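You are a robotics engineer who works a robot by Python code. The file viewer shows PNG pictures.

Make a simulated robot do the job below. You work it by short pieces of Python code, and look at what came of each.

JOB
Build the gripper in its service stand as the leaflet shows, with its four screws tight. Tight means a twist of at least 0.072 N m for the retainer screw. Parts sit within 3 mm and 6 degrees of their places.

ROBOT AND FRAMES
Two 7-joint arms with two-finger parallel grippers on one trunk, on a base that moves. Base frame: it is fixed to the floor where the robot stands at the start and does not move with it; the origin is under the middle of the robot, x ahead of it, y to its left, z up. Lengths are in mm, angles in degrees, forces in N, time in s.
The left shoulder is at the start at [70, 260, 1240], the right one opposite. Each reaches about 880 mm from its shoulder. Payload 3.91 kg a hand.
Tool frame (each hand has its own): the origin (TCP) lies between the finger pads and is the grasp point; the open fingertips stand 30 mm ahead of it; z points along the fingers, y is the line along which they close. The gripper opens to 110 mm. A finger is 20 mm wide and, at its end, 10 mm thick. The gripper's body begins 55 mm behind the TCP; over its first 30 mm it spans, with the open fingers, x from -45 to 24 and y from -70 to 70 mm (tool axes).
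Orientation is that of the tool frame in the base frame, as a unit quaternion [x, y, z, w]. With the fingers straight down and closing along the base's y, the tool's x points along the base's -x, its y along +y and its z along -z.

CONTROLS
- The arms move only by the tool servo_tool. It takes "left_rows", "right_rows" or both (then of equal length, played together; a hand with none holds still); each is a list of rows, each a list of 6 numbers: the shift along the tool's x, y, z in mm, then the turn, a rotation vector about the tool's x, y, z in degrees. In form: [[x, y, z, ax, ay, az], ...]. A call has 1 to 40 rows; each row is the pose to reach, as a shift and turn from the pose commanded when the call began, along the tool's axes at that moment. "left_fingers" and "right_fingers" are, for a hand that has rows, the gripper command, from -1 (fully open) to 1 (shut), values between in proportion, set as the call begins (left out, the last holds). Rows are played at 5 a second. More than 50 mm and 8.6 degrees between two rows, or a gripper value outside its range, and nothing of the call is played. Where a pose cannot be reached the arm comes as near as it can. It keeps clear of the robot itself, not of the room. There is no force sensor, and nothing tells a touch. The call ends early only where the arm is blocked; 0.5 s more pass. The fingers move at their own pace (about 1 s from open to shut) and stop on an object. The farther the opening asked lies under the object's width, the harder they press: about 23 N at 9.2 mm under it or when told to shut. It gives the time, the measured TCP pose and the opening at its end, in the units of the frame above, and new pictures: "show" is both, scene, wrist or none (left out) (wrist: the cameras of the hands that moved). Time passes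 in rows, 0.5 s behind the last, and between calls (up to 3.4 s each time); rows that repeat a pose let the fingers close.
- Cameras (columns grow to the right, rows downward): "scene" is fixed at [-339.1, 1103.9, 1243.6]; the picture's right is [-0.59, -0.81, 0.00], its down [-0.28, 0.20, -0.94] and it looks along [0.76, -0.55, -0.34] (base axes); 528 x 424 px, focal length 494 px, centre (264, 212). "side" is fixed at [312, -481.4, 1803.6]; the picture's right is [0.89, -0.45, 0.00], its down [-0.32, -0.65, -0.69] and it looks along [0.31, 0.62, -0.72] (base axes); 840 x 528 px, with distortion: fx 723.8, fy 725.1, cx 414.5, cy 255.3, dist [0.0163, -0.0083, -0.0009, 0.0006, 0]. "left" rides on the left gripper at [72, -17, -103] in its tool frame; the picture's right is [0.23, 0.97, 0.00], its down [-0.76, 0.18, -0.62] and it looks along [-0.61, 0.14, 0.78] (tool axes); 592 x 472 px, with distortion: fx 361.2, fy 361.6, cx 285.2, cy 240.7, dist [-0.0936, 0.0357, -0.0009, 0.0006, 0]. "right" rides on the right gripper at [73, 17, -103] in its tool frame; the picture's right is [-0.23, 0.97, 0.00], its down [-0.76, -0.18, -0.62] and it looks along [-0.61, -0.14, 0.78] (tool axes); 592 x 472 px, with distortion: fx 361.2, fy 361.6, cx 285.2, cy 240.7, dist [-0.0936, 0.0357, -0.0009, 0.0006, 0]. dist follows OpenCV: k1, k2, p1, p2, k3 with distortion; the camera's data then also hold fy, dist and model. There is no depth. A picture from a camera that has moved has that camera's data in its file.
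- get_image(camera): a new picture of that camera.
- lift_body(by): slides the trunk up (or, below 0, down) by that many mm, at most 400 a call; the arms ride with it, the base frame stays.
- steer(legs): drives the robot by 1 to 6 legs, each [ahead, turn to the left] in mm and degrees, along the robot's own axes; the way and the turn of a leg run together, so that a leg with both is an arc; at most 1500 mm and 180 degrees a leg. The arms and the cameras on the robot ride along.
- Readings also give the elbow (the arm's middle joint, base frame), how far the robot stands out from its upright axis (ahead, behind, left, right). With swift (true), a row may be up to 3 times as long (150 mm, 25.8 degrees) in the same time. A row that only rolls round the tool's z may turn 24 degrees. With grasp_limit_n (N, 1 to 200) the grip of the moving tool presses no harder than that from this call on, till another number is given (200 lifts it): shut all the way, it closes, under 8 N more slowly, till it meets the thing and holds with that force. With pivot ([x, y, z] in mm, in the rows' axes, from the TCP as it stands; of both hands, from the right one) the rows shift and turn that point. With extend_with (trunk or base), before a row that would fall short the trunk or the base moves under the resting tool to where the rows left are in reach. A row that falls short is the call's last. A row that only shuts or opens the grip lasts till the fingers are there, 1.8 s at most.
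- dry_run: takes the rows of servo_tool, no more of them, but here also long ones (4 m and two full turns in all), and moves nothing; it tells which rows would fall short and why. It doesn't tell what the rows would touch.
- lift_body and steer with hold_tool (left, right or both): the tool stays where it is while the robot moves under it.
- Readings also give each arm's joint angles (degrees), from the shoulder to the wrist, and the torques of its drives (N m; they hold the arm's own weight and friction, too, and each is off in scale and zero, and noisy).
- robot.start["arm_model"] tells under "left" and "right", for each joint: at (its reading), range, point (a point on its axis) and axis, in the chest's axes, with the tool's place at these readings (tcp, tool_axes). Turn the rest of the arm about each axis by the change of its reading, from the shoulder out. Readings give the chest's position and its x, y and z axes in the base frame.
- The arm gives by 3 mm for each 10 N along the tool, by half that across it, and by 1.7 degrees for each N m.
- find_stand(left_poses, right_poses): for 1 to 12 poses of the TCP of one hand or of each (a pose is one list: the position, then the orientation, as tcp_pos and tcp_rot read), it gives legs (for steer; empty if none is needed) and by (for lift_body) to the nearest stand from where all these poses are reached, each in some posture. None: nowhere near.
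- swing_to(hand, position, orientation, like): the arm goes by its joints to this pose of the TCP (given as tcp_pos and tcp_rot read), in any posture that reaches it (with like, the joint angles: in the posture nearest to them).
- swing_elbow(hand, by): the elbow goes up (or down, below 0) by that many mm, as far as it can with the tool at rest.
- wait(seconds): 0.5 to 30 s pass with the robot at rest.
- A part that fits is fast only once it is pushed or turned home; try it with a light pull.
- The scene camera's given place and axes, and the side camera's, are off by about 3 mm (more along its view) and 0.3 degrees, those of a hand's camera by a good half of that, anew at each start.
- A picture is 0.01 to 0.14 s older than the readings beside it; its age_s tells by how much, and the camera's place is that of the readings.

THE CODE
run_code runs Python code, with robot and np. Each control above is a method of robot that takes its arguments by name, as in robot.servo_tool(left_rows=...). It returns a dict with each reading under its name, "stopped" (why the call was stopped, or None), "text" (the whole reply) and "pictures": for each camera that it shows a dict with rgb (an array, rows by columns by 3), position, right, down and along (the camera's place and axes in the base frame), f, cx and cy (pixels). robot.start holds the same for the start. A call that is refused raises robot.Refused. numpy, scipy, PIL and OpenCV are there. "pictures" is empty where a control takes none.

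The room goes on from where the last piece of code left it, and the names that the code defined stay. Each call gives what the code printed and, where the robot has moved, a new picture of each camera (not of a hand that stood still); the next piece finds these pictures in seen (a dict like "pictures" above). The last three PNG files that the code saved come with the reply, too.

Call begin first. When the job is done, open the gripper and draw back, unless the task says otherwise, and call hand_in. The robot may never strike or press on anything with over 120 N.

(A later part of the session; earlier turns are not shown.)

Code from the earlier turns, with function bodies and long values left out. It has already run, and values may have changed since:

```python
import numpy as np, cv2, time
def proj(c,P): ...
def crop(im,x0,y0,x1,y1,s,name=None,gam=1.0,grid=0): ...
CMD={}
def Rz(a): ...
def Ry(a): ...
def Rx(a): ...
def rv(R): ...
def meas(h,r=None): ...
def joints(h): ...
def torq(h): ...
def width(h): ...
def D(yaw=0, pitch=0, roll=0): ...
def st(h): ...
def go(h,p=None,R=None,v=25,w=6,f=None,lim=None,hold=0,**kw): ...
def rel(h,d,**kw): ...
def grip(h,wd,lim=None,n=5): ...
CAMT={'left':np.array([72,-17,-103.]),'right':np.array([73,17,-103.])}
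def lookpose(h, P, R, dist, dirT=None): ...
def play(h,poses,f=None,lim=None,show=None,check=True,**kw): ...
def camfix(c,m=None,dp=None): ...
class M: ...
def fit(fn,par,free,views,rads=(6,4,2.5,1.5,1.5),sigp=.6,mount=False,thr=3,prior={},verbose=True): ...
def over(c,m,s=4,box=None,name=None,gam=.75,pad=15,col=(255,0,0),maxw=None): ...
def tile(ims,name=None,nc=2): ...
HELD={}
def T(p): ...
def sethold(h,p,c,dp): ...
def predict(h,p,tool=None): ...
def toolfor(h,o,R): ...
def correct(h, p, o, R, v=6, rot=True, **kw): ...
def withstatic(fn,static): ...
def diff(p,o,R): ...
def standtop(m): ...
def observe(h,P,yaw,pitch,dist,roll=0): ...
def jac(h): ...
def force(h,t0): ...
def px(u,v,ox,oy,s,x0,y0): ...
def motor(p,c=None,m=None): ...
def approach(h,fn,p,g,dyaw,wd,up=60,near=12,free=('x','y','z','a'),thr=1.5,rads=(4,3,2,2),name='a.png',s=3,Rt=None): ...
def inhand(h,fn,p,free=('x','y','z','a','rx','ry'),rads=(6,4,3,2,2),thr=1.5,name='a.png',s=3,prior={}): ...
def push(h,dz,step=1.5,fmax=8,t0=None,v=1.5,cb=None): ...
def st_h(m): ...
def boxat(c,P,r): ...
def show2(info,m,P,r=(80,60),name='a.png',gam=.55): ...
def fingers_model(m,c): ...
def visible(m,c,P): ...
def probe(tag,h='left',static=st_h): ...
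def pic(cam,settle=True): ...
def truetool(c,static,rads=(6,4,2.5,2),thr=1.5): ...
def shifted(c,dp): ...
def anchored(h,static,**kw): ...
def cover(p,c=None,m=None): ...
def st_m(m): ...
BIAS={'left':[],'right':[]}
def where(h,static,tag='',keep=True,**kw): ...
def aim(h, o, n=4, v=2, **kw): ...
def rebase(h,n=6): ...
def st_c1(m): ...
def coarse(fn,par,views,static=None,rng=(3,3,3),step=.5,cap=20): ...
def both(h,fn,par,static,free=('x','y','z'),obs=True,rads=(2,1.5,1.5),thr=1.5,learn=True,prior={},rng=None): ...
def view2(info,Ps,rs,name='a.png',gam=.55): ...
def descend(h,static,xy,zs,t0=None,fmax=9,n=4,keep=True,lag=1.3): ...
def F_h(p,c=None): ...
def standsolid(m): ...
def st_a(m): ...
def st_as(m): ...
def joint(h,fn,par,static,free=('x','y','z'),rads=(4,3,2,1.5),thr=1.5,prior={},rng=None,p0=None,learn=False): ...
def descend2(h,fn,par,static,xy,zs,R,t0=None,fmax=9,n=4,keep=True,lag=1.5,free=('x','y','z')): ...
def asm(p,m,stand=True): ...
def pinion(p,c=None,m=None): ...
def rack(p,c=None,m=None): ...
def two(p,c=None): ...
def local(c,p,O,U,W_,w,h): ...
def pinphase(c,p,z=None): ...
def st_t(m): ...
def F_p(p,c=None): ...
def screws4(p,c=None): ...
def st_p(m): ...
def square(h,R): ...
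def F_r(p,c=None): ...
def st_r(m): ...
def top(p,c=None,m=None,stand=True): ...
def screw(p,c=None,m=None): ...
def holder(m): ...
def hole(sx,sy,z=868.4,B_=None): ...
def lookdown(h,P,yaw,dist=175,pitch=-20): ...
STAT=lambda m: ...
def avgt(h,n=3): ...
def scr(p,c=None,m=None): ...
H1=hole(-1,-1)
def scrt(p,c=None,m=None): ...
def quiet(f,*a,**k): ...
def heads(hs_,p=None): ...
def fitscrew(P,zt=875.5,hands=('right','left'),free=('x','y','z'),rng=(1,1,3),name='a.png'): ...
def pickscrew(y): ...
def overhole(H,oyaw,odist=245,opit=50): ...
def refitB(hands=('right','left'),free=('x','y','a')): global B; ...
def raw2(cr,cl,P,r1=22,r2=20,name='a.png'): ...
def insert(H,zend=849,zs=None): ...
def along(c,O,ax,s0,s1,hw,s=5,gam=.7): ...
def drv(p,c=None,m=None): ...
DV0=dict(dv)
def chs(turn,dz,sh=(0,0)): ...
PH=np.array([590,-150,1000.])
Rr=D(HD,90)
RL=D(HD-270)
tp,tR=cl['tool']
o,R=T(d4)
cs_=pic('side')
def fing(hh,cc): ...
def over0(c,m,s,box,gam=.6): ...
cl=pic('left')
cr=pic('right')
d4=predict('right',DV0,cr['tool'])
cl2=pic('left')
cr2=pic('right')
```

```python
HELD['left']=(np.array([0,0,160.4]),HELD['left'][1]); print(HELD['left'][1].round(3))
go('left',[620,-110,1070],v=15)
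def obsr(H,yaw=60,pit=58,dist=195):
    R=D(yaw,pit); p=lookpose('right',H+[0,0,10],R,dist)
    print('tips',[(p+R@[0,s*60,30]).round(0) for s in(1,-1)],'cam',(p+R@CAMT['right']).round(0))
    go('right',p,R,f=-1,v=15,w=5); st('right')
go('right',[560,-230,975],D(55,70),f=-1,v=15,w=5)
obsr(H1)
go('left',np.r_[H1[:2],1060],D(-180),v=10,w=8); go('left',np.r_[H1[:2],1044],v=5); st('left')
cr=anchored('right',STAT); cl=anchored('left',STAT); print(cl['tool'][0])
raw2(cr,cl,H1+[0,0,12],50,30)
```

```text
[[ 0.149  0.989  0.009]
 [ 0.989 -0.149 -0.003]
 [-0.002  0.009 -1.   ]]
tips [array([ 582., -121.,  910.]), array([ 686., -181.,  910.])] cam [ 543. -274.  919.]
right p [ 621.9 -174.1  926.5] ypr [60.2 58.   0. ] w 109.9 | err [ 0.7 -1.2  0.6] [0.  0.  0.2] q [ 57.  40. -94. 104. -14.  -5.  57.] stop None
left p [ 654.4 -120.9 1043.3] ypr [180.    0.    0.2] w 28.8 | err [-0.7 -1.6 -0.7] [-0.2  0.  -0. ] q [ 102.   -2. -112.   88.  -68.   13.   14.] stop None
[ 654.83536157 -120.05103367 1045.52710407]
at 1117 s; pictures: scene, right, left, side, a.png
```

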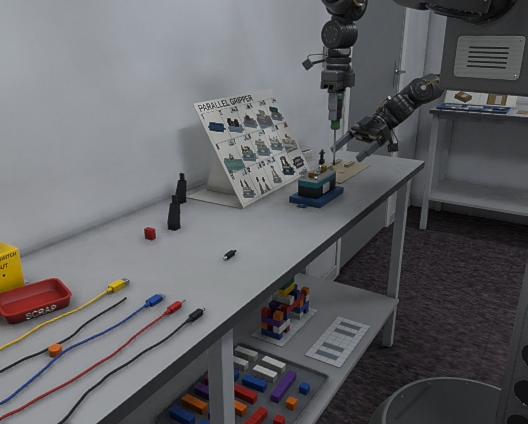

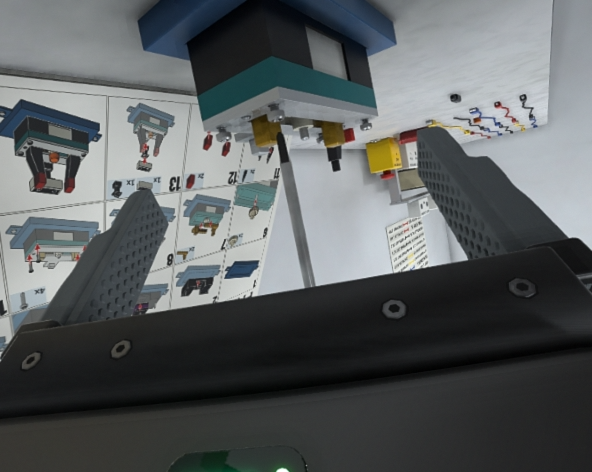

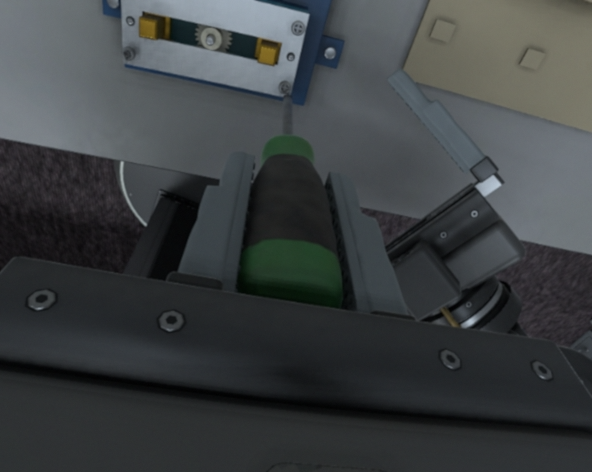

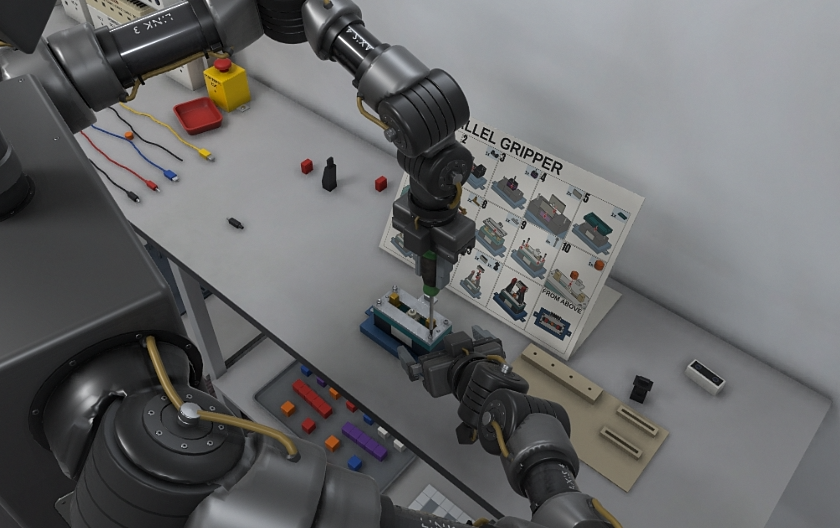

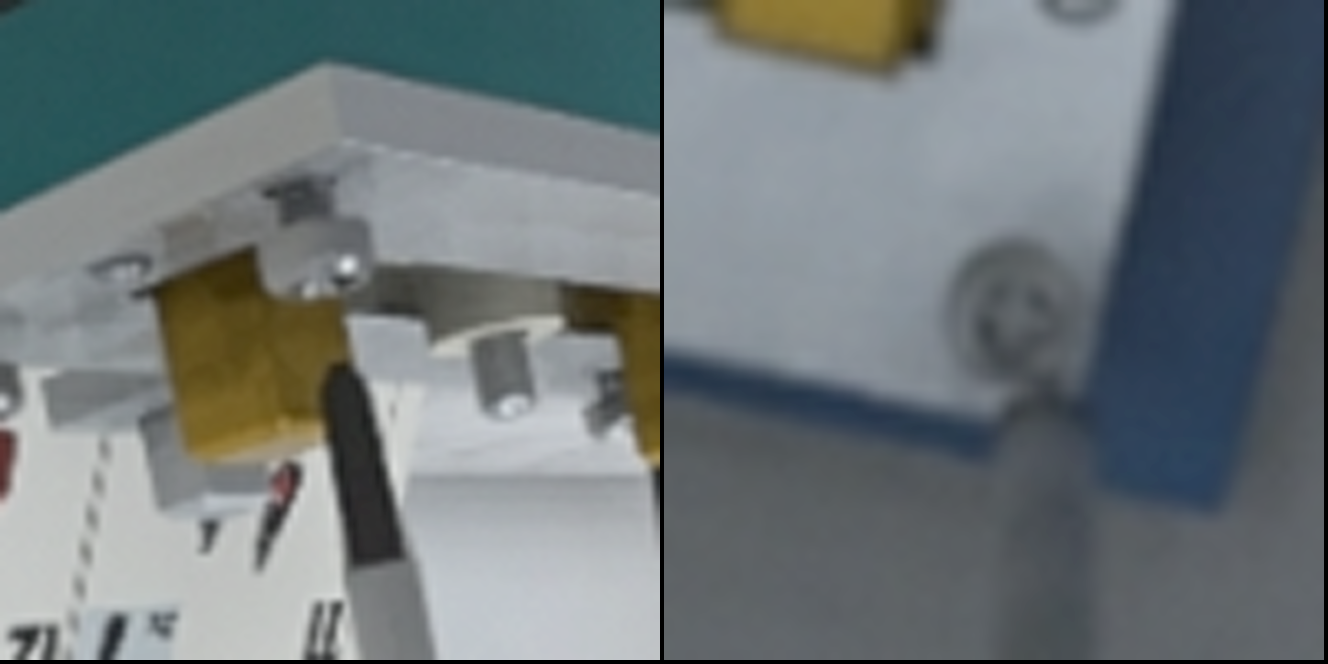

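```python
YAW={'left':-180.}
def rollto(yaw,tip=None,w=20,dz=0,off=None,f=None,lim=None):
    # roll the left hand (tool down) about the held tip to an unwrapped yaw
    h='left'; y0=YAW[h]; n=max(1,int(np.ceil(abs(yaw-y0)/w))); p0,R0=CMD[h]; e=HELD[h][0] if off is None else off
    t0=p0+R0@e; t1=t0+[0,0,dz] if tip is None else np.array(tip,float); ps=[]
    for k in range(1,n+1):
        R=Rz((yaw-y0)*k/n)@R0; ps.append((t0+(t1-t0)*k/n-R@e,R))
    r=play(h,ps,f,lim); YAW[h]=yaw; return r
CAL=[]
for y in(-180,-105,-35,-250,-320,-350):
    if y!=YAW['left']: rollto(y)
    cl=anchored('left',STAT); cr=anchored('right',STAT); cr['hands']['left']=cl['hands']['left']; cl['lt']=cr['lt']=cl['tool']; CAL+=[cl,cr]
    print(y,joints('left').round(0),(cl['tool'][0]-CMD['left'][0]).round(2),rv(cl['tool'][1]@CMD['left'][1].T).round(2),torq('left')[6])
tile([crop(c,*boxat(camfix(c),H1+[0,0,14],28),7,gam=.7) for c in CAL[1::2]+CAL[0::2]],'a.png',nc=3)
```

```text
-180 [ 102.   -2. -112.   88.  -68.   13.   14.] [-0.28 -0.75  1.59] [-0.3  -0.02  0.11] 0.12
-105 [ 102.   -2. -111.   87.  -69.   12.   89.] [-0.16 -1.33  0.11] [-0.12  0.03  0.04] 0.16
-35 [ 100.   -2. -108.   86.  -73.   11.  157.] [-0.38 -0.94  0.44] [ 0.07 -0.05 -0.12] 0.12
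-250 [ 110.   -7. -126.   90.  -52.   20.  -49.] [-0.58 -1.79  0.39] [ 0.19 -0.14  0.29] 0.16
-320 [ 111.   -8. -128.   91.  -49.   20. -118.] [-0.22 -0.58  0.24] [-0.09 -0.12  0.14] 0.12
-350 [ 113.   -8. -129.   91.  -47.   22. -146.] [-0.86 -2.14  0.65] [-0.13 -0.15  0.15] 0.15
at 1131 s; pictures: scene, left, side, a.png
```

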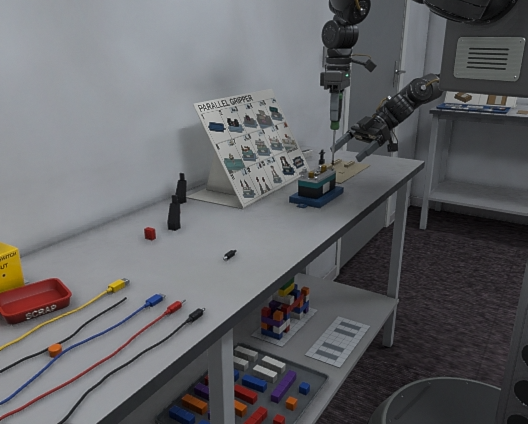

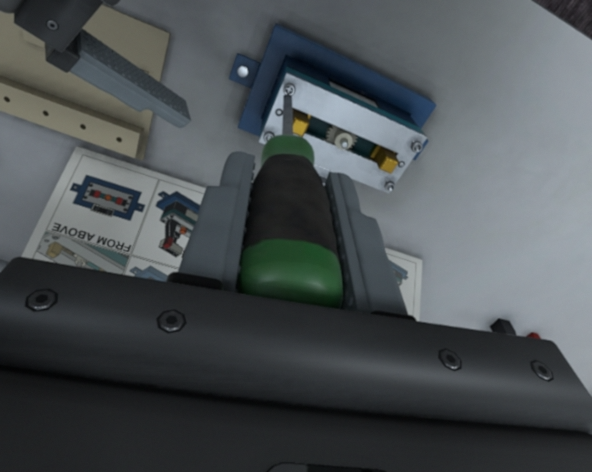

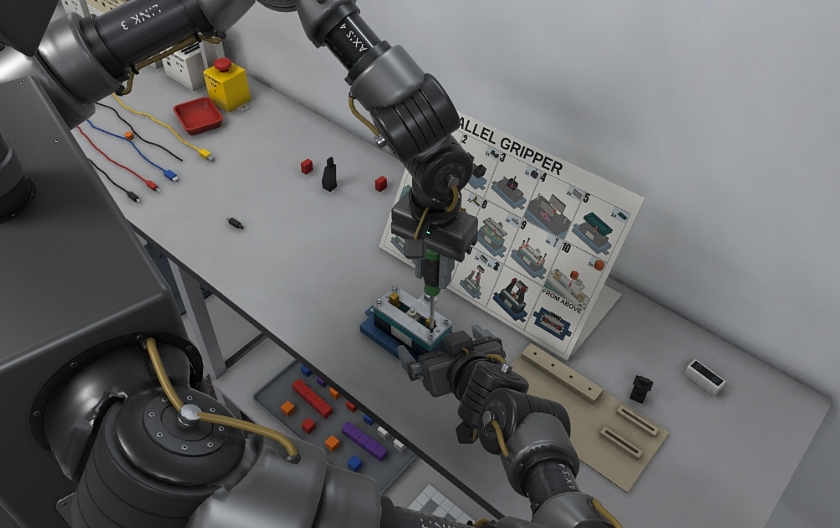

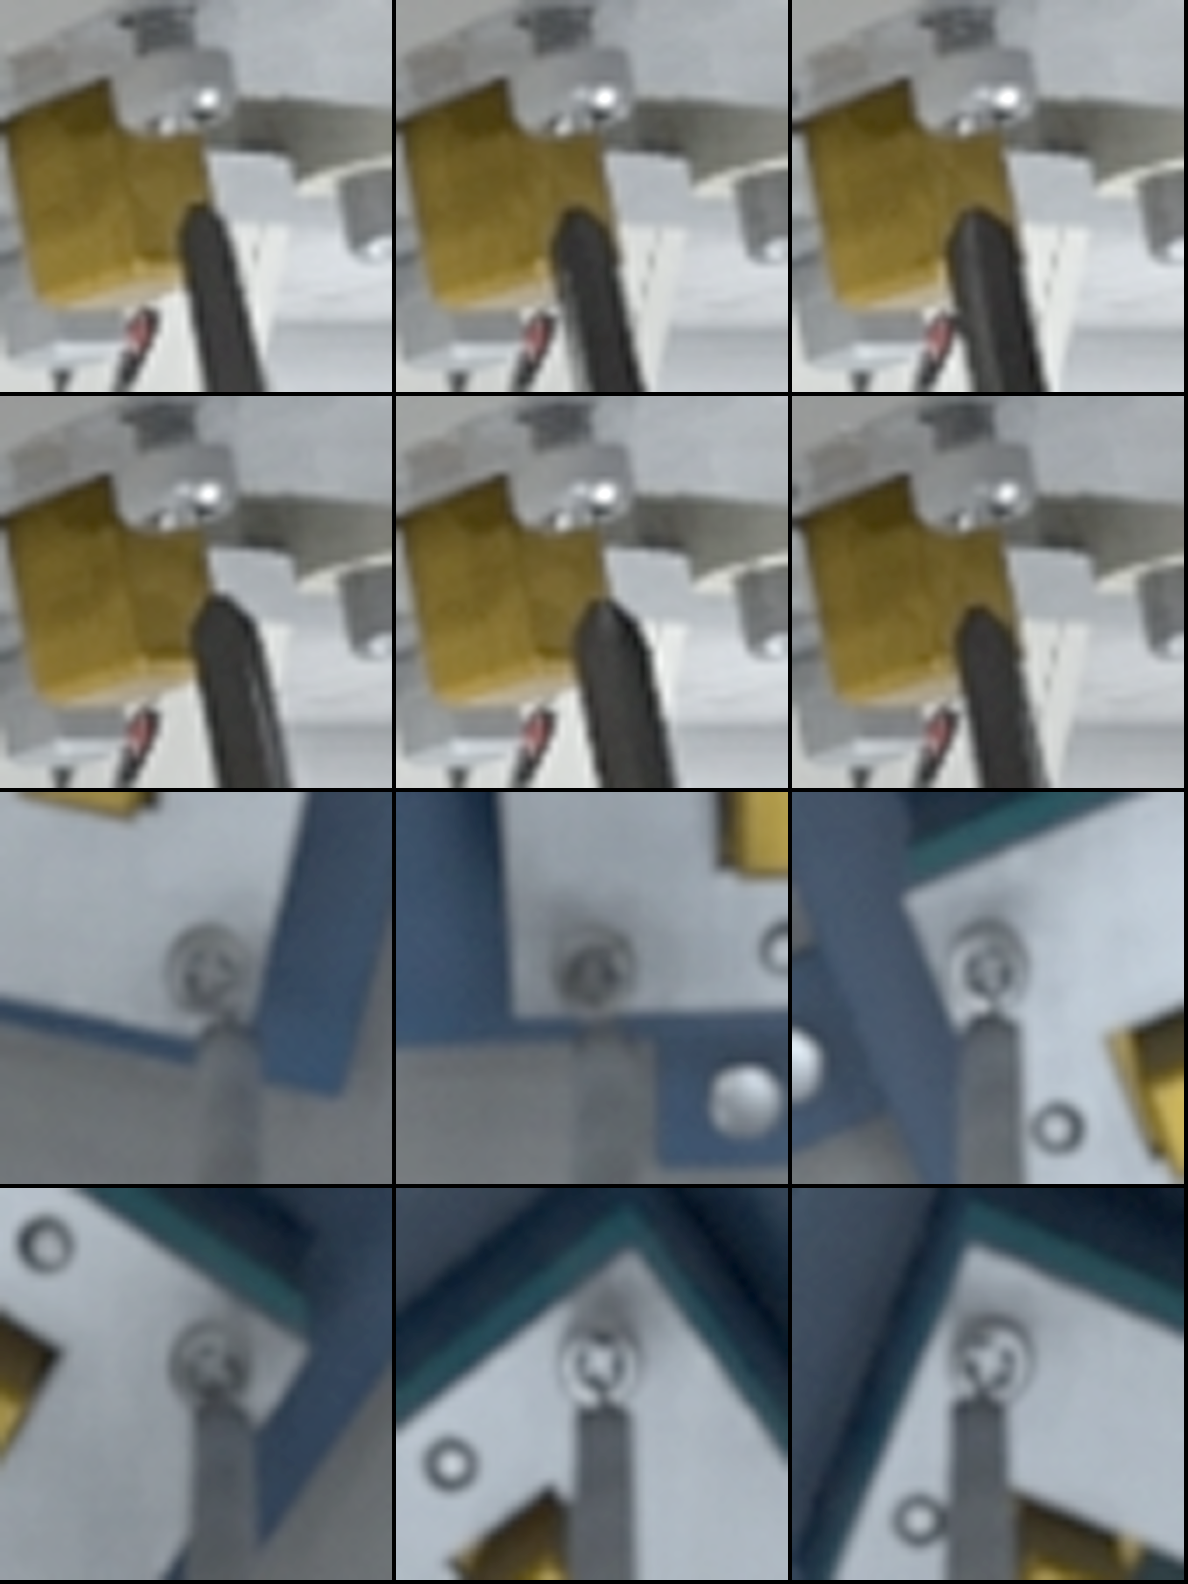

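```python
def bit(p,c=None,m=None):
    m=m or M(); tp,tR=c['lt']; m.at(tp+tR@[p['hx'],p['hy'],p['hz']],tR@Ry(p['ty'])@Rx(p['tx'])@np.diag([1.,-1,-1]))
    m.cyl(0,0,p['r'],16,100,top=False,bottom=False,ns=40)
    if (c.get('name0') or c.get('name'))=='right':
        m.circ(0,0,p['r'],p['zb'],16); m.cyl(0,0,p['rb'],4.5,14,top=False,bottom=False,ns=10)
        v=m.R.T@(c['position']-m.t); v[2]=0; v/=np.linalg.norm(v); w=np.array([-v[1],v[0],0])
        m.line(-w*.6,w*.6,3)
        for sg in(1,-1): m.line(sg*w*.8+[0,0,.3],sg*w*2.1+[0,0,2.8],4)
    m.cyl(0,0,12.5,103,127,top=False,bottom=False,ns=0)
    return m
bp=dict(hx=-.3,hy=0,hz=160.4,tx=0,ty=0,r=2.9,rb=2.5,zb=15.3)
bp,info=fit(bit,bp,['hx','hy','hz','tx','ty','r','rb','zb'],CAL,rads=(3,2,1.5),thr=1.5,sigp=.02,prior={'tx':1,'ty':1})
tile([over(c,bit(bp,c),5,box=boxat(c,H1+[0,0,25],40),gam=.7) for c in info['cams'][1::2]+info['cams'][0::4]],'a.png',nc=3)
for c in CAL[::2]:
    tp,tR=c['lt']; print((tp+tR@[bp['hx'],bp['hy'],bp['hz']]-H1).round(2))
```

```text
hx=-1.62(0.08) hy=1.02(0.08) hz=161.91(0.15) tx=-0.15(0.10) ty=-0.34(0.11) r=2.94(0.03) rb=2.63(0.07) zb=16.01(0.19) | n 954 med 0.38
[-1.84 -2.6  15.29]
[ 0.32 -3.5  13.81]
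[ 1.68 -0.84 14.13]
[-1.72 -0.09 14.08]
[ 0.72  0.98 13.93]
[ 0.99 -1.23 14.35]
at 1131 s; pictures: a.png
```

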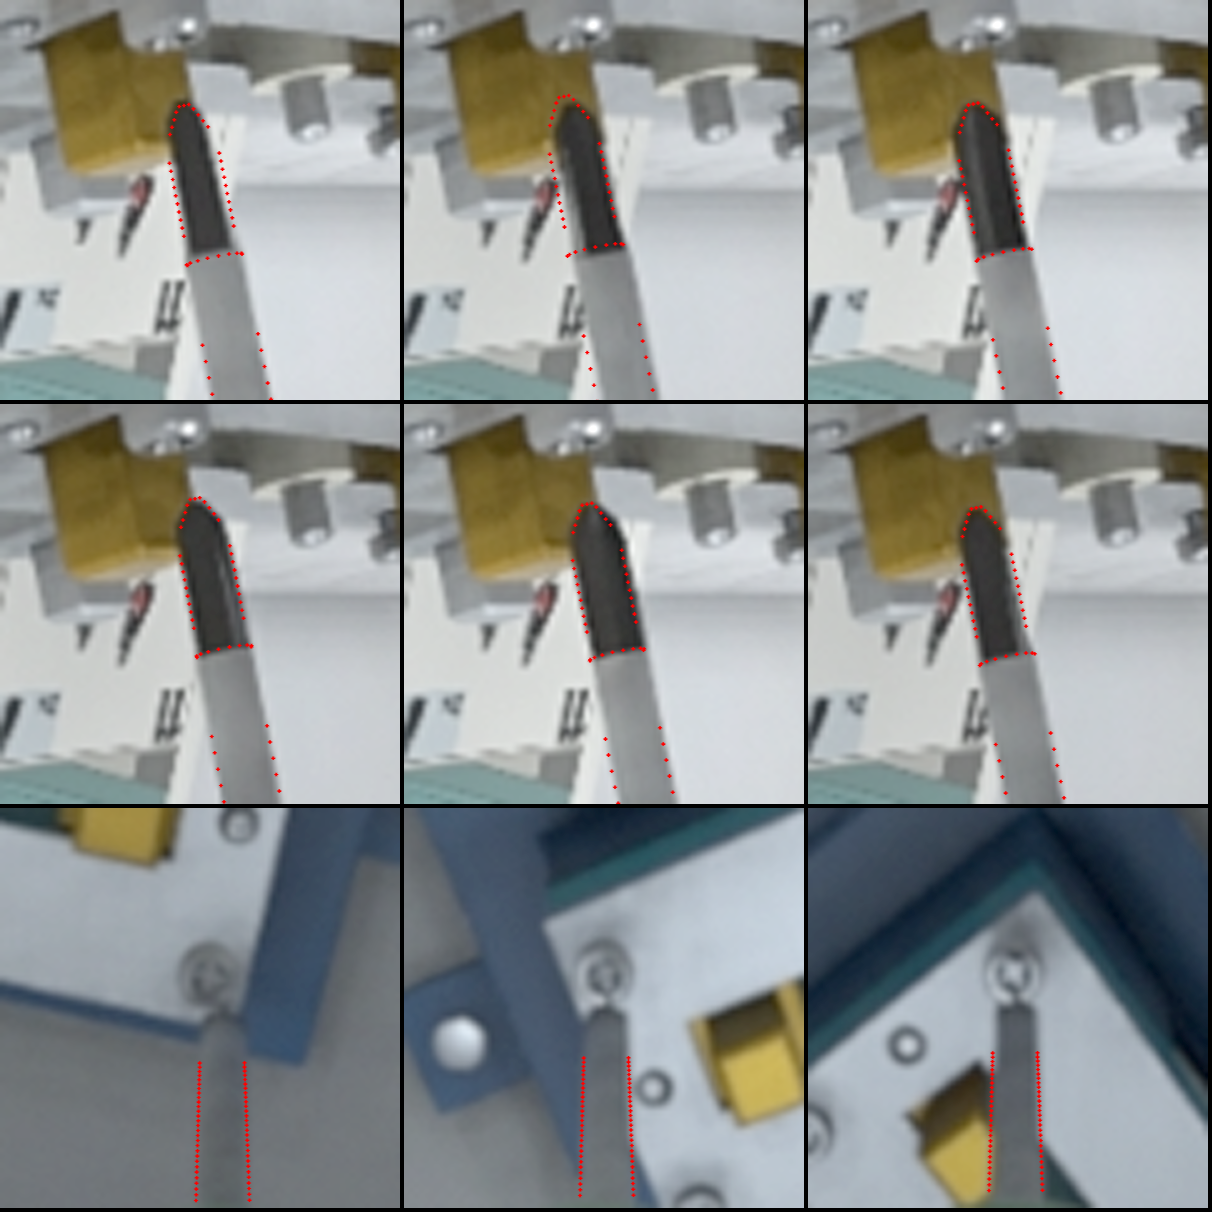

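```python
HELD['left']=(np.array([bp['hx'],bp['hy'],bp['hz']]),HELD['left'][1])
S={1:np.array([655.2,-119.5,876.6]),2:np.array([695.3,-119.4,876.5]),3:np.array([654.55,-7.3,876.6]),4:np.array([694.55,-7.0,876.5])}
h='left'; BIAS[h]=[np.array([-.3,-1.2,.5])]*2
def tipcmd(): return CMD['left'][0]+CMD['left'][1]@HELD['left'][0]
def views():
    cl=anchored('left',STAT); cr=anchored('right',STAT); cr['hands']['left']=cl['hands']['left']; cl['lt']=cr['lt']=cl['tool']; return cl,cr
def tipfit(cl,cr):
    p,info=fit(bit,bp,['hx','hy','hz'],[cr],rads=(3,2,1.5),thr=1.5,sigp=.02,prior={'hx':.3,'hy':.3,'hz':1.5},verbose=False)
    tp,tR=cl['tool']; return tp+tR@[p['hx'],p['hy'],p['hz']],p
rollto(-30,tip=S[1]+[0,0,5]-BIAS[h][0])
t0=avgt(h,3)
for z in (3,1.5,0,-1.2,-2.4):
    aim(h,S[1]+[0,0,z],n=4); F=force(h,t0); cl,cr=views(); q,p=tipfit(cl,cr); b=q-tipcmd()
    if F[2]<1.5: BIAS[h].append(b)
    print(z,(q-S[1]).round(2),'bias',b.round(2),'F',F.round(1))
    if F[2]>3: break
raw2(cr,cl,S[1],25,18)
```

```text
3 [0.03 0.13 3.56] bias [-0.27 -1.07  1.06] F [-0.7  0.1  1. ]
1.5 [-0.78  0.01  0.98] bias [-1.06 -1.15  0.17] F [-0.1 -0.3  0.6]
0 [-0.66 -0.21 -0.58] bias [-1.14 -1.37 -0.03] F [-0.   0.5  0.6]
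-1.2 [ 0.51  0.19 -0.79] bias [-0.18 -1.01  0.83] F [-0.6 -0.1  1. ]
-2.4 [-0.45 -0.33 -2.5 ] bias [-1.11 -1.47  0.41] F [-0.3  0.6  1.2]
at 1144 s; pictures: scene, left, side, a.png
```

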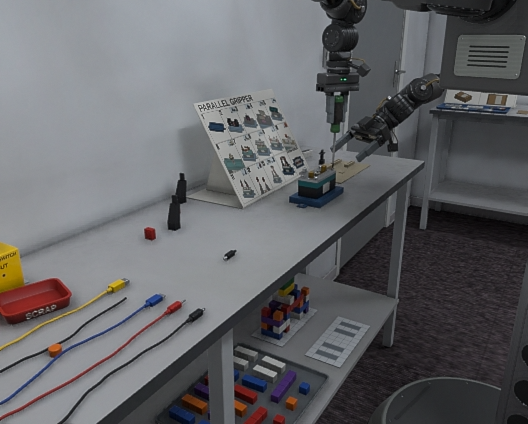

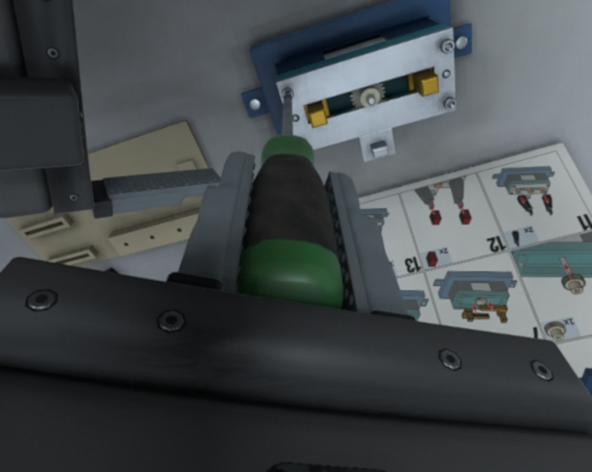

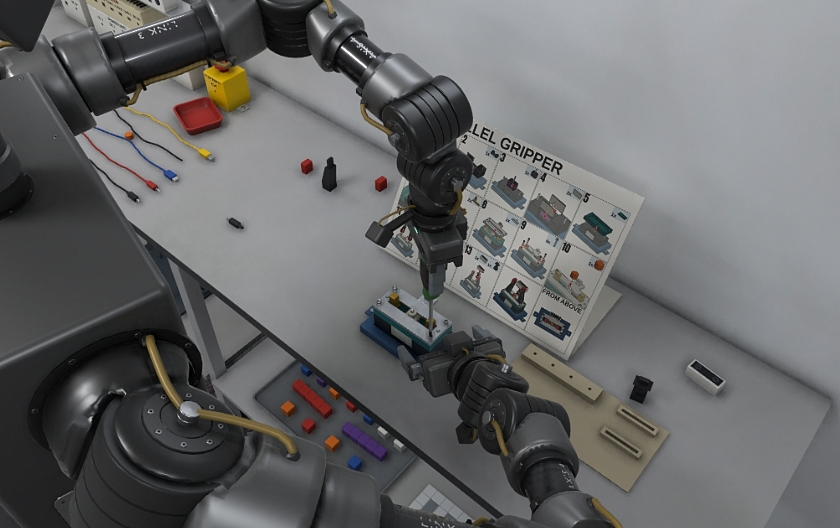

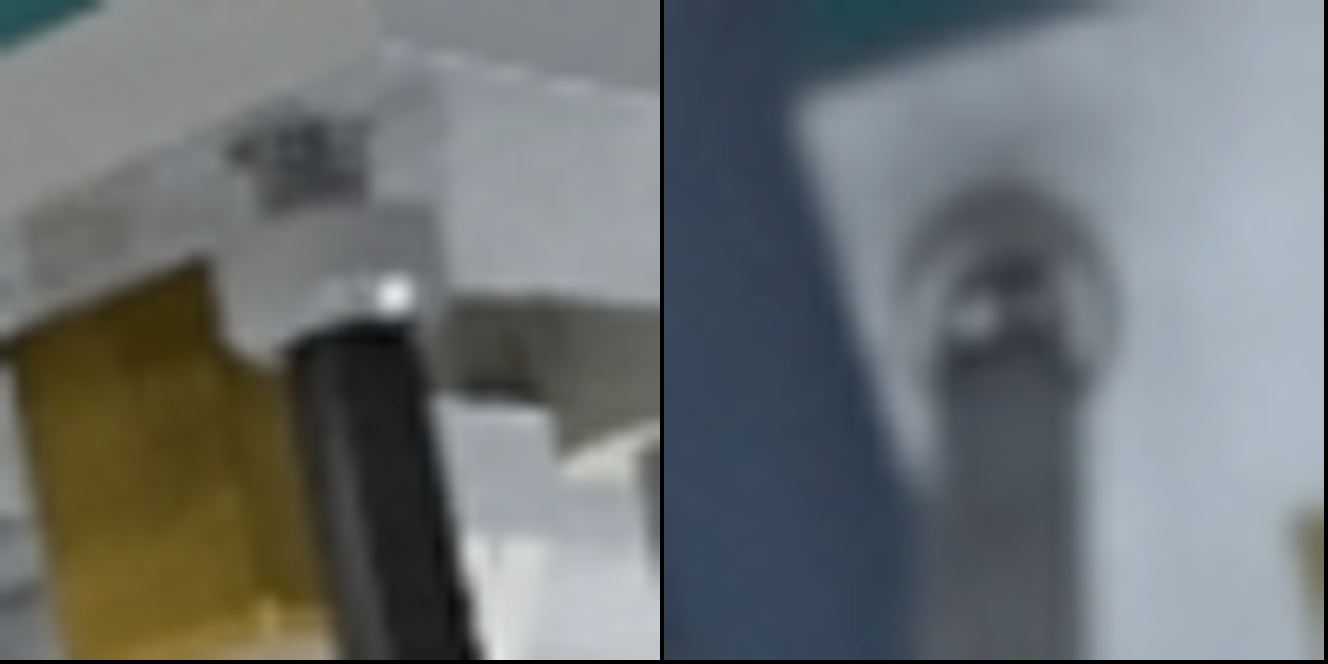

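```python
for z in(-3.2,-4,-4.8):
    aim(h,S[1]+[0,0,z],n=5); F=force(h,t0); cl,cr=views(); q,p=tipfit(cl,cr); print(z,(q-S[1]).round(2),'F',F.round(1),'t7',torq(h)[6])
    if F[2]>3: break
ims=[crop(cr,*boxat(camfix(cr),S[1],22),8,gam=.7)]
for y in(-60,-90,-120,-180,-240,-300,-355):
    rollto(y,w=15,dz=-.7*abs(y-YAW[h])/360); ta=torq(h)[6]; F=force(h,t0); cl,cr=views(); q,p=tipfit(cl,cr)
    print(y,(q-S[1]).round(2),'F',F.round(1),'t7',ta,torq(h)[6],'q7',joints(h)[6])
    ims.append(crop(cr,*boxat(camfix(cr),S[1],22),8,gam=.7))
tile(ims,'a.png',nc=4)
```

```text
-3.2 [-0.42 -0.35 -2.47] F [-0.1  0.8  1.9] t7 0.14
-4 [-0.44 -0.37 -2.37] F [-0.   1.1  6.3] t7 0.13
-60 [-0.53 -0.37 -2.38] F [-0.4  0.1  4.3] t7 0.17 0.16 q7 134.0
-90 [-0.59 -0.37 -2.34] F [-3.8  0.6  5.6] t7 0.14 0.16 q7 105.6
-120 [-0.49 -0.54 -3.27] F [-3.5  1.6  5.1] t7 0.08 0.13 q7 77.0
-180 [-0.25 -0.15 -3.31] F [-5.3  0.4  5.2] t7 0.17 0.15 q7 19.8
-240 [-0.17 -0.26 -3.51] F [-4.2 -0.   5.4] t7 0.12 0.12 q7 -39.5
-300 [-0.03 -0.11 -3.68] F [-5.8  0.9  6.5] t7 0.1 0.11 q7 -99.1
-355 [-0.1  -0.18 -3.73] F [-5.3 -0.8  6. ] t7 0.07 0.15 q7 -152.4
at 1161 s; pictures: scene, left, side, a.png
```

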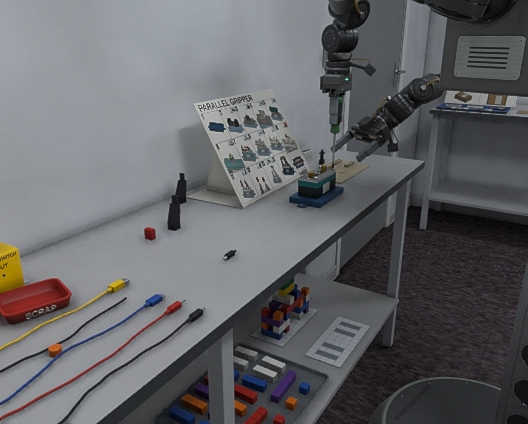

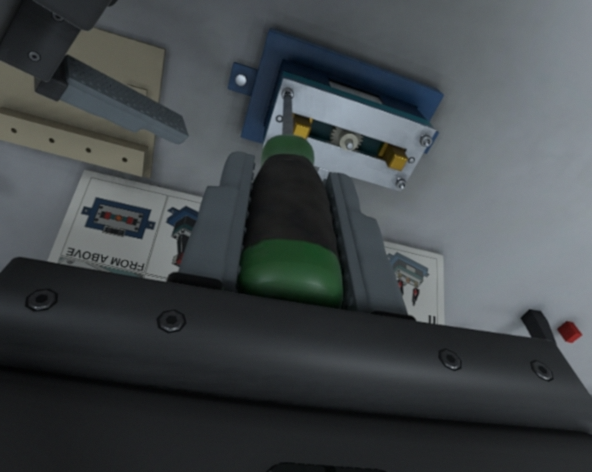

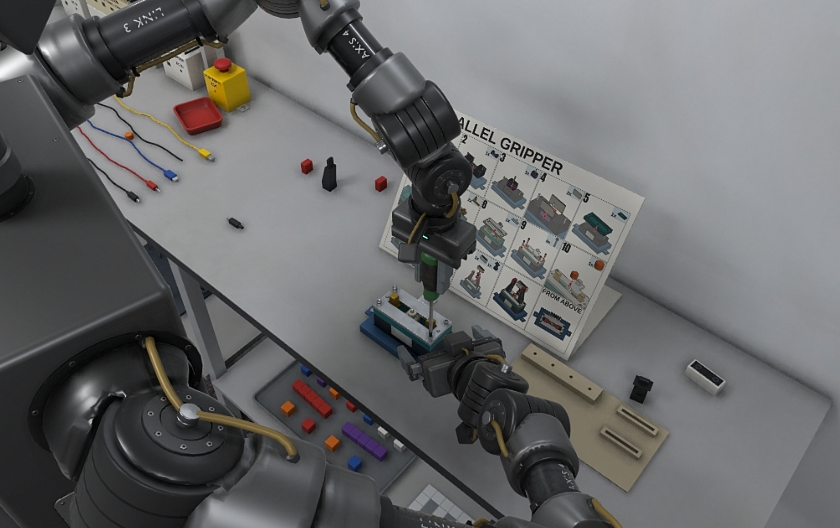

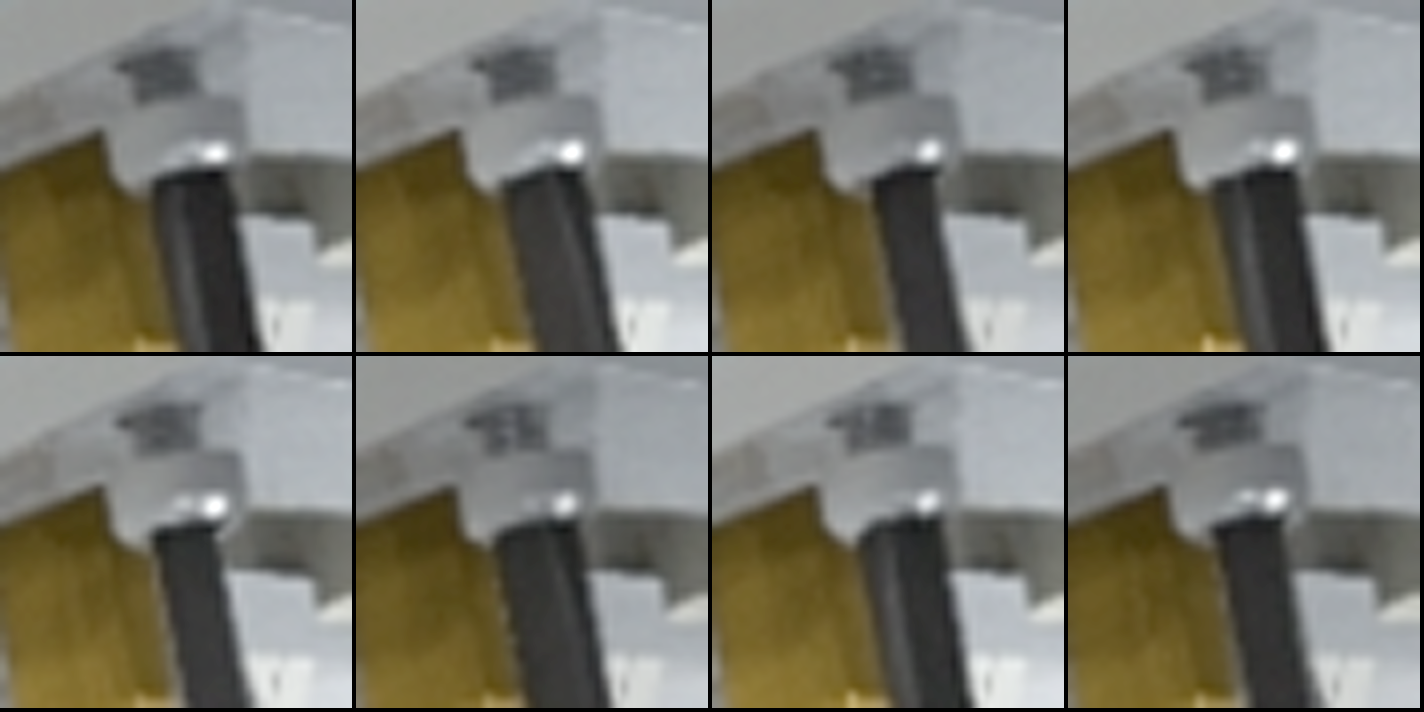

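```python
ZT={}   # engaged tip height
def tipz():
    cl,cr=views(); q,p=tipfit(cl,cr); return q,cl,cr
def goto_tip(q,v=3):
    b=np.mean(BIAS['left'][-6:],0); return go('left',np.array(q,float)-b-CMD['left'][1]@HELD['left'][0],v=v)
def rewind(k,yaw,pre=1.3,measure=True):
    h='left'; rel(h,[0,0,7],v=3.5); b=np.mean(BIAS[h][-6:],0)
    rollto(yaw,tip=np.r_[S[k][:2],ZT[k]+5.5]-b,w=23)
    if measure:
        q,cl,cr=tipz(); BIAS[h].append(q-tipcmd())
    goto_tip(np.r_[S[k][:2],ZT[k]+2],v=2); goto_tip(np.r_[S[k][:2],ZT[k]-pre],v=1.2)
def stroke(k,y1=-355,w=18):
    h='left'; rollto(y1,w=w,dz=-.7*abs(y1-YAW[h])/360); ta=torq(h)[6]; q,cl,cr=tipz(); tb=torq(h)[6]
    print('  screw',k,'tip',(q-np.r_[S[k][:2],0]).round(2),'adv %.2f'%(ZT[k]-q[2]),'t7',ta,tb,'preload %.1f'%(q[2]-tipcmd()[2]-np.mean(BIAS[h][-6:],0)[2]))
    ZT[k]=q[2]; return crop(cr,*boxat(camfix(cr),S[k]-[0,0,2],22),8,gam=.7)
ZT[1]=S[1][2]-3.73; ims=[]
for i in range(6):
    if ZT[1]<870.3: break
    rewind(1,-76); ims.append(stroke(1))
tile(ims,'a.png',nc=3)
```

```text
screw 1 tip [  0.04  -0.2  872.33] adv 0.54 t7 0.09 0.17 preload 1.3
  screw 1 tip [ -0.02  -0.14 871.65] adv 0.68 t7 0.06 0.15 preload 1.2
  screw 1 tip [  0.17  -0.01 870.93] adv 0.72 t7 0.06 0.09 preload 1.1
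  screw 1 tip [ -0.01  -0.11 870.45] adv 0.49 t7 0.08 0.12 preload 1.4
  screw 1 tip [  0.01  -0.26 869.8 ] adv 0.64 t7 0.1 0.1 preload 1.2
at 1223 s; pictures: scene, left, side, a.png
```

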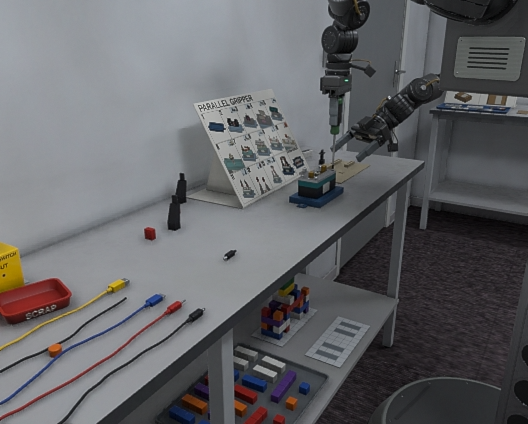

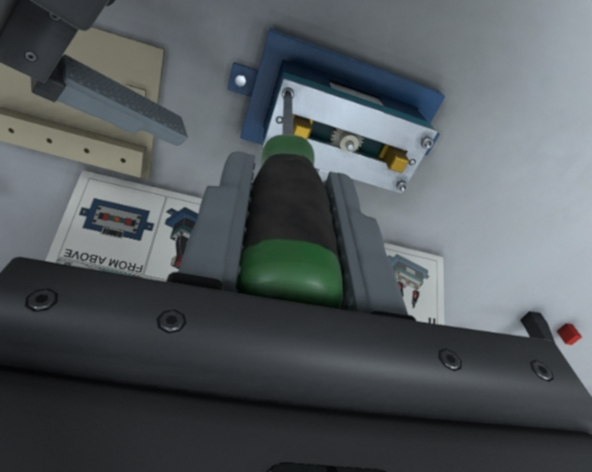

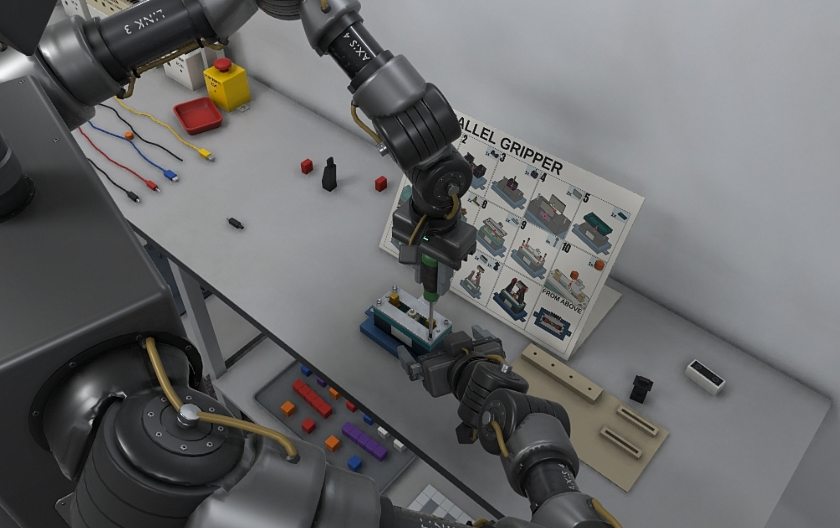

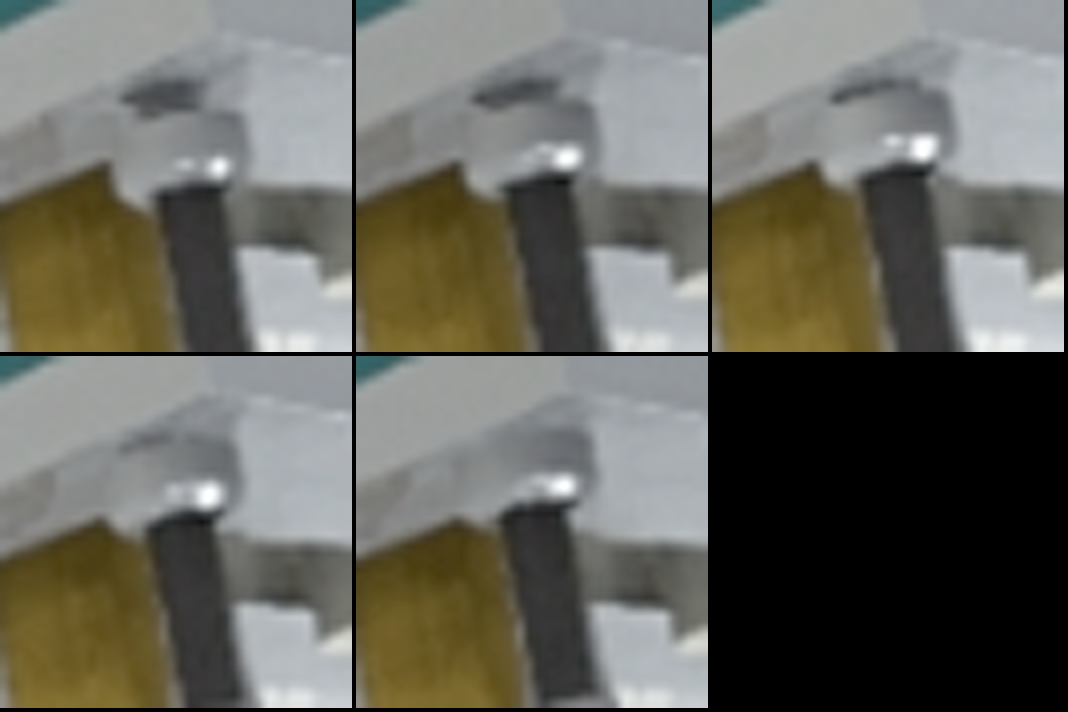

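```python
def stroke(k,y1=-355,w=18):
    h='left'; rollto(y1,w=w,dz=-.8*abs(y1-YAW[h])/360); ta=torq(h)[6]; q,cl,cr=tipz(); tb=torq(h)[6]
    print('  screw',k,'tip',(q-np.r_[S[k][:2],0]).round(2),'adv %.2f'%(ZT[k]-q[2]),'t7',ta,tb,'preload %.1f'%(q[2]-tipcmd()[2]-np.mean(BIAS[h][-6:],0)[2]))
    ZT[k]=q[2]; return crop(cr,*boxat(camfix(cr),S[k]-[0,0,2],22),7,gam=.7)
OBS={1:(60,58,195),2:(55,58,200),3:(52,56,200),4:(40,54,205)}
def moveto(k,yaw,z):
    h='left'; rel(h,[0,0,6],v=3); go(h,CMD[h][0]+[0,0,898-tipcmd()[2]],v=8)
    R=D(55,58); go('right',lookpose('right',H1+[0,0,20],R,235),R,v=15)
    rollto(yaw,tip=np.r_[S[k][:2],898]-np.mean(BIAS[h][-6:],0),w=20)
    quiet(obsr,np.r_[S[k][:2],868.4],*OBS[k]); BIAS[h]=BIAS[h][-1:]
    for dz in(7,4.5,2.5):
        goto_tip(np.r_[S[k][:2],z+dz],v=5 if dz==7 else 2); q,cl,cr=tipz(); BIAS[h].append(q-tipcmd()); print('   ',(q-np.r_[S[k][:2],z+dz]).round(2))
    BIAS[h]=BIAS[h][-3:]; return cl,cr
cl,cr=moveto(4,-32,S[4][2]); st('left'); st('right')
raw2(cr,cl,S[4],25,18)
```

```text
Traceback (most recent call last):
  File "code141", line 14, in <module>
    cl,cr=moveto(4,-32,S[4][2]); st('left'); st('right')
          ~~~~~~^^^^^^^^^^^^^^^
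  File "code141", line 9, in moveto
    rollto(yaw,tip=np.r_[S[k][:2],898]-np.mean(BIAS[h][-6:],0),w=20)
    ~~~~~~^^^^^^^^^^^^^^^^^^^^^^^^^^^^^^^^^^^^^^^^^^^^^^^^^^^^^^^^^^
  File "code136", line 8, in rollto
    r=play(h,ps,f,lim); YAW[h]=yaw; return r
Refused: row 1 steps farther than a row can; nothing moved
at 1226 s; pictures: scene, right, left, side
```

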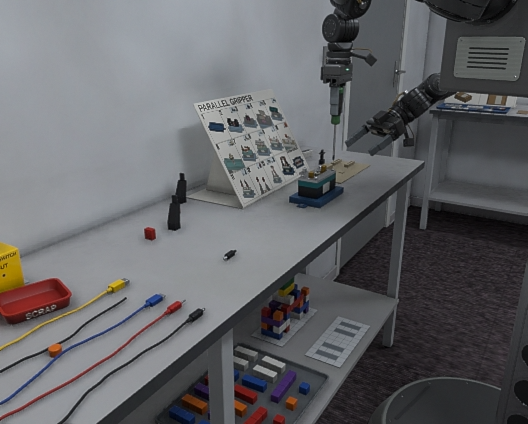

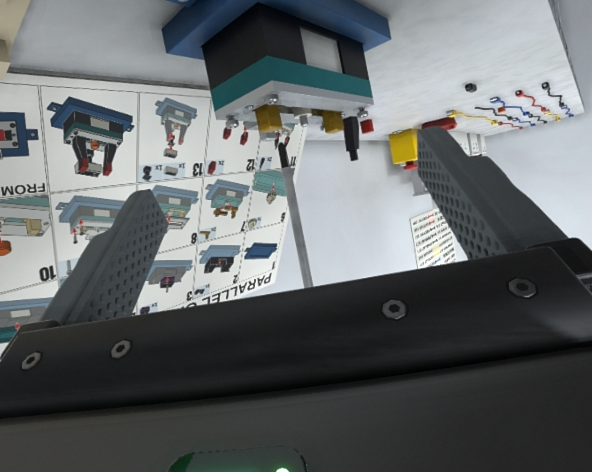

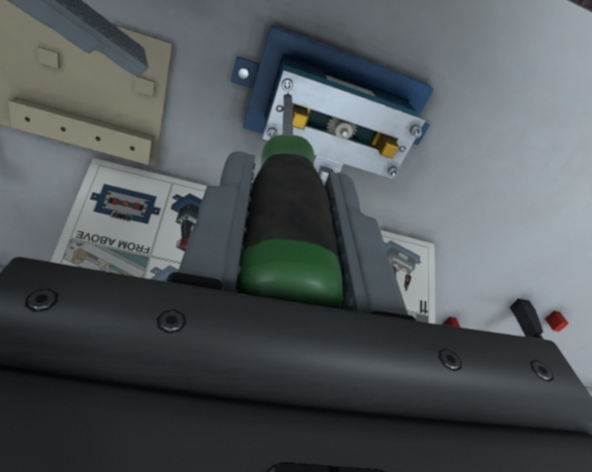

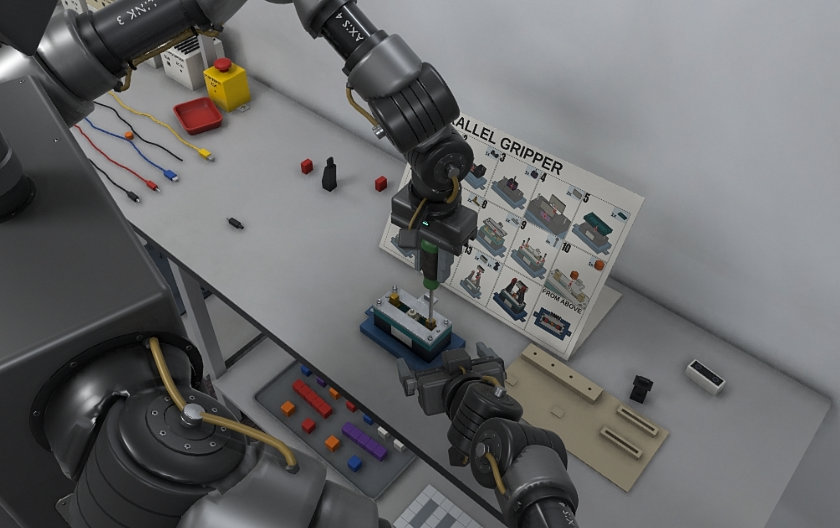

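```python
def moveto(k,yaw,z):
    h='left'
    if tipcmd()[2]<890:
        rel(h,[0,0,6],v=3); go(h,CMD[h][0]+[0,0,898-tipcmd()[2]],v=8)
    R=D(55,58); go('right',lookpose('right',H1+[0,0,20],R,235),R,v=15)
    rollto(-190,w=22); goto_tip(np.r_[S[k][:2],898],v=15); rollto(yaw,w=22)
    quiet(obsr,np.r_[S[k][:2],868.4],*OBS[k]); BIAS[h]=BIAS[h][-1:]
    for dz in(7,4.5,2.5):
        goto_tip(np.r_[S[k][:2],z+dz],v=5 if dz==7 else 2); q,cl,cr=tipz(); BIAS[h].append(q-tipcmd()); print('   ',(q-np.r_[S[k][:2],z+dz]).round(2))
    BIAS[h]=BIAS[h][-3:]; return cl,cr
cl,cr=moveto(4,-32,S[4][2]); st('left'); st('right')
raw2(cr,cl,S[4],25,18)
```

```text
[-0.63 -0.22 -0.23]
    [ 0.48  0.06 -0.14]
    [ 0.71 -0.04 -0.51]
left p [ 694.1   -7.6 1039.9] ypr [-32.   -0.1  -0. ] w 28.8 | err [ 1.3 -0.9 -0.1] [ 0.1  0.1 -0. ] q [ 101.   14. -111.   98.  -71.    8.  154.] stop None
right p [639.7 -47.4 930.6] ypr [40.4 54.  -0.4] w 109.9 | err [ 0.8  1.5 -2.3] [-0.2 -0.2  0.1] q [ 53.  21. -92. 107. -11. -44.  69.] stop None
at 1242 s; pictures: scene, right, left, side, a.png
```

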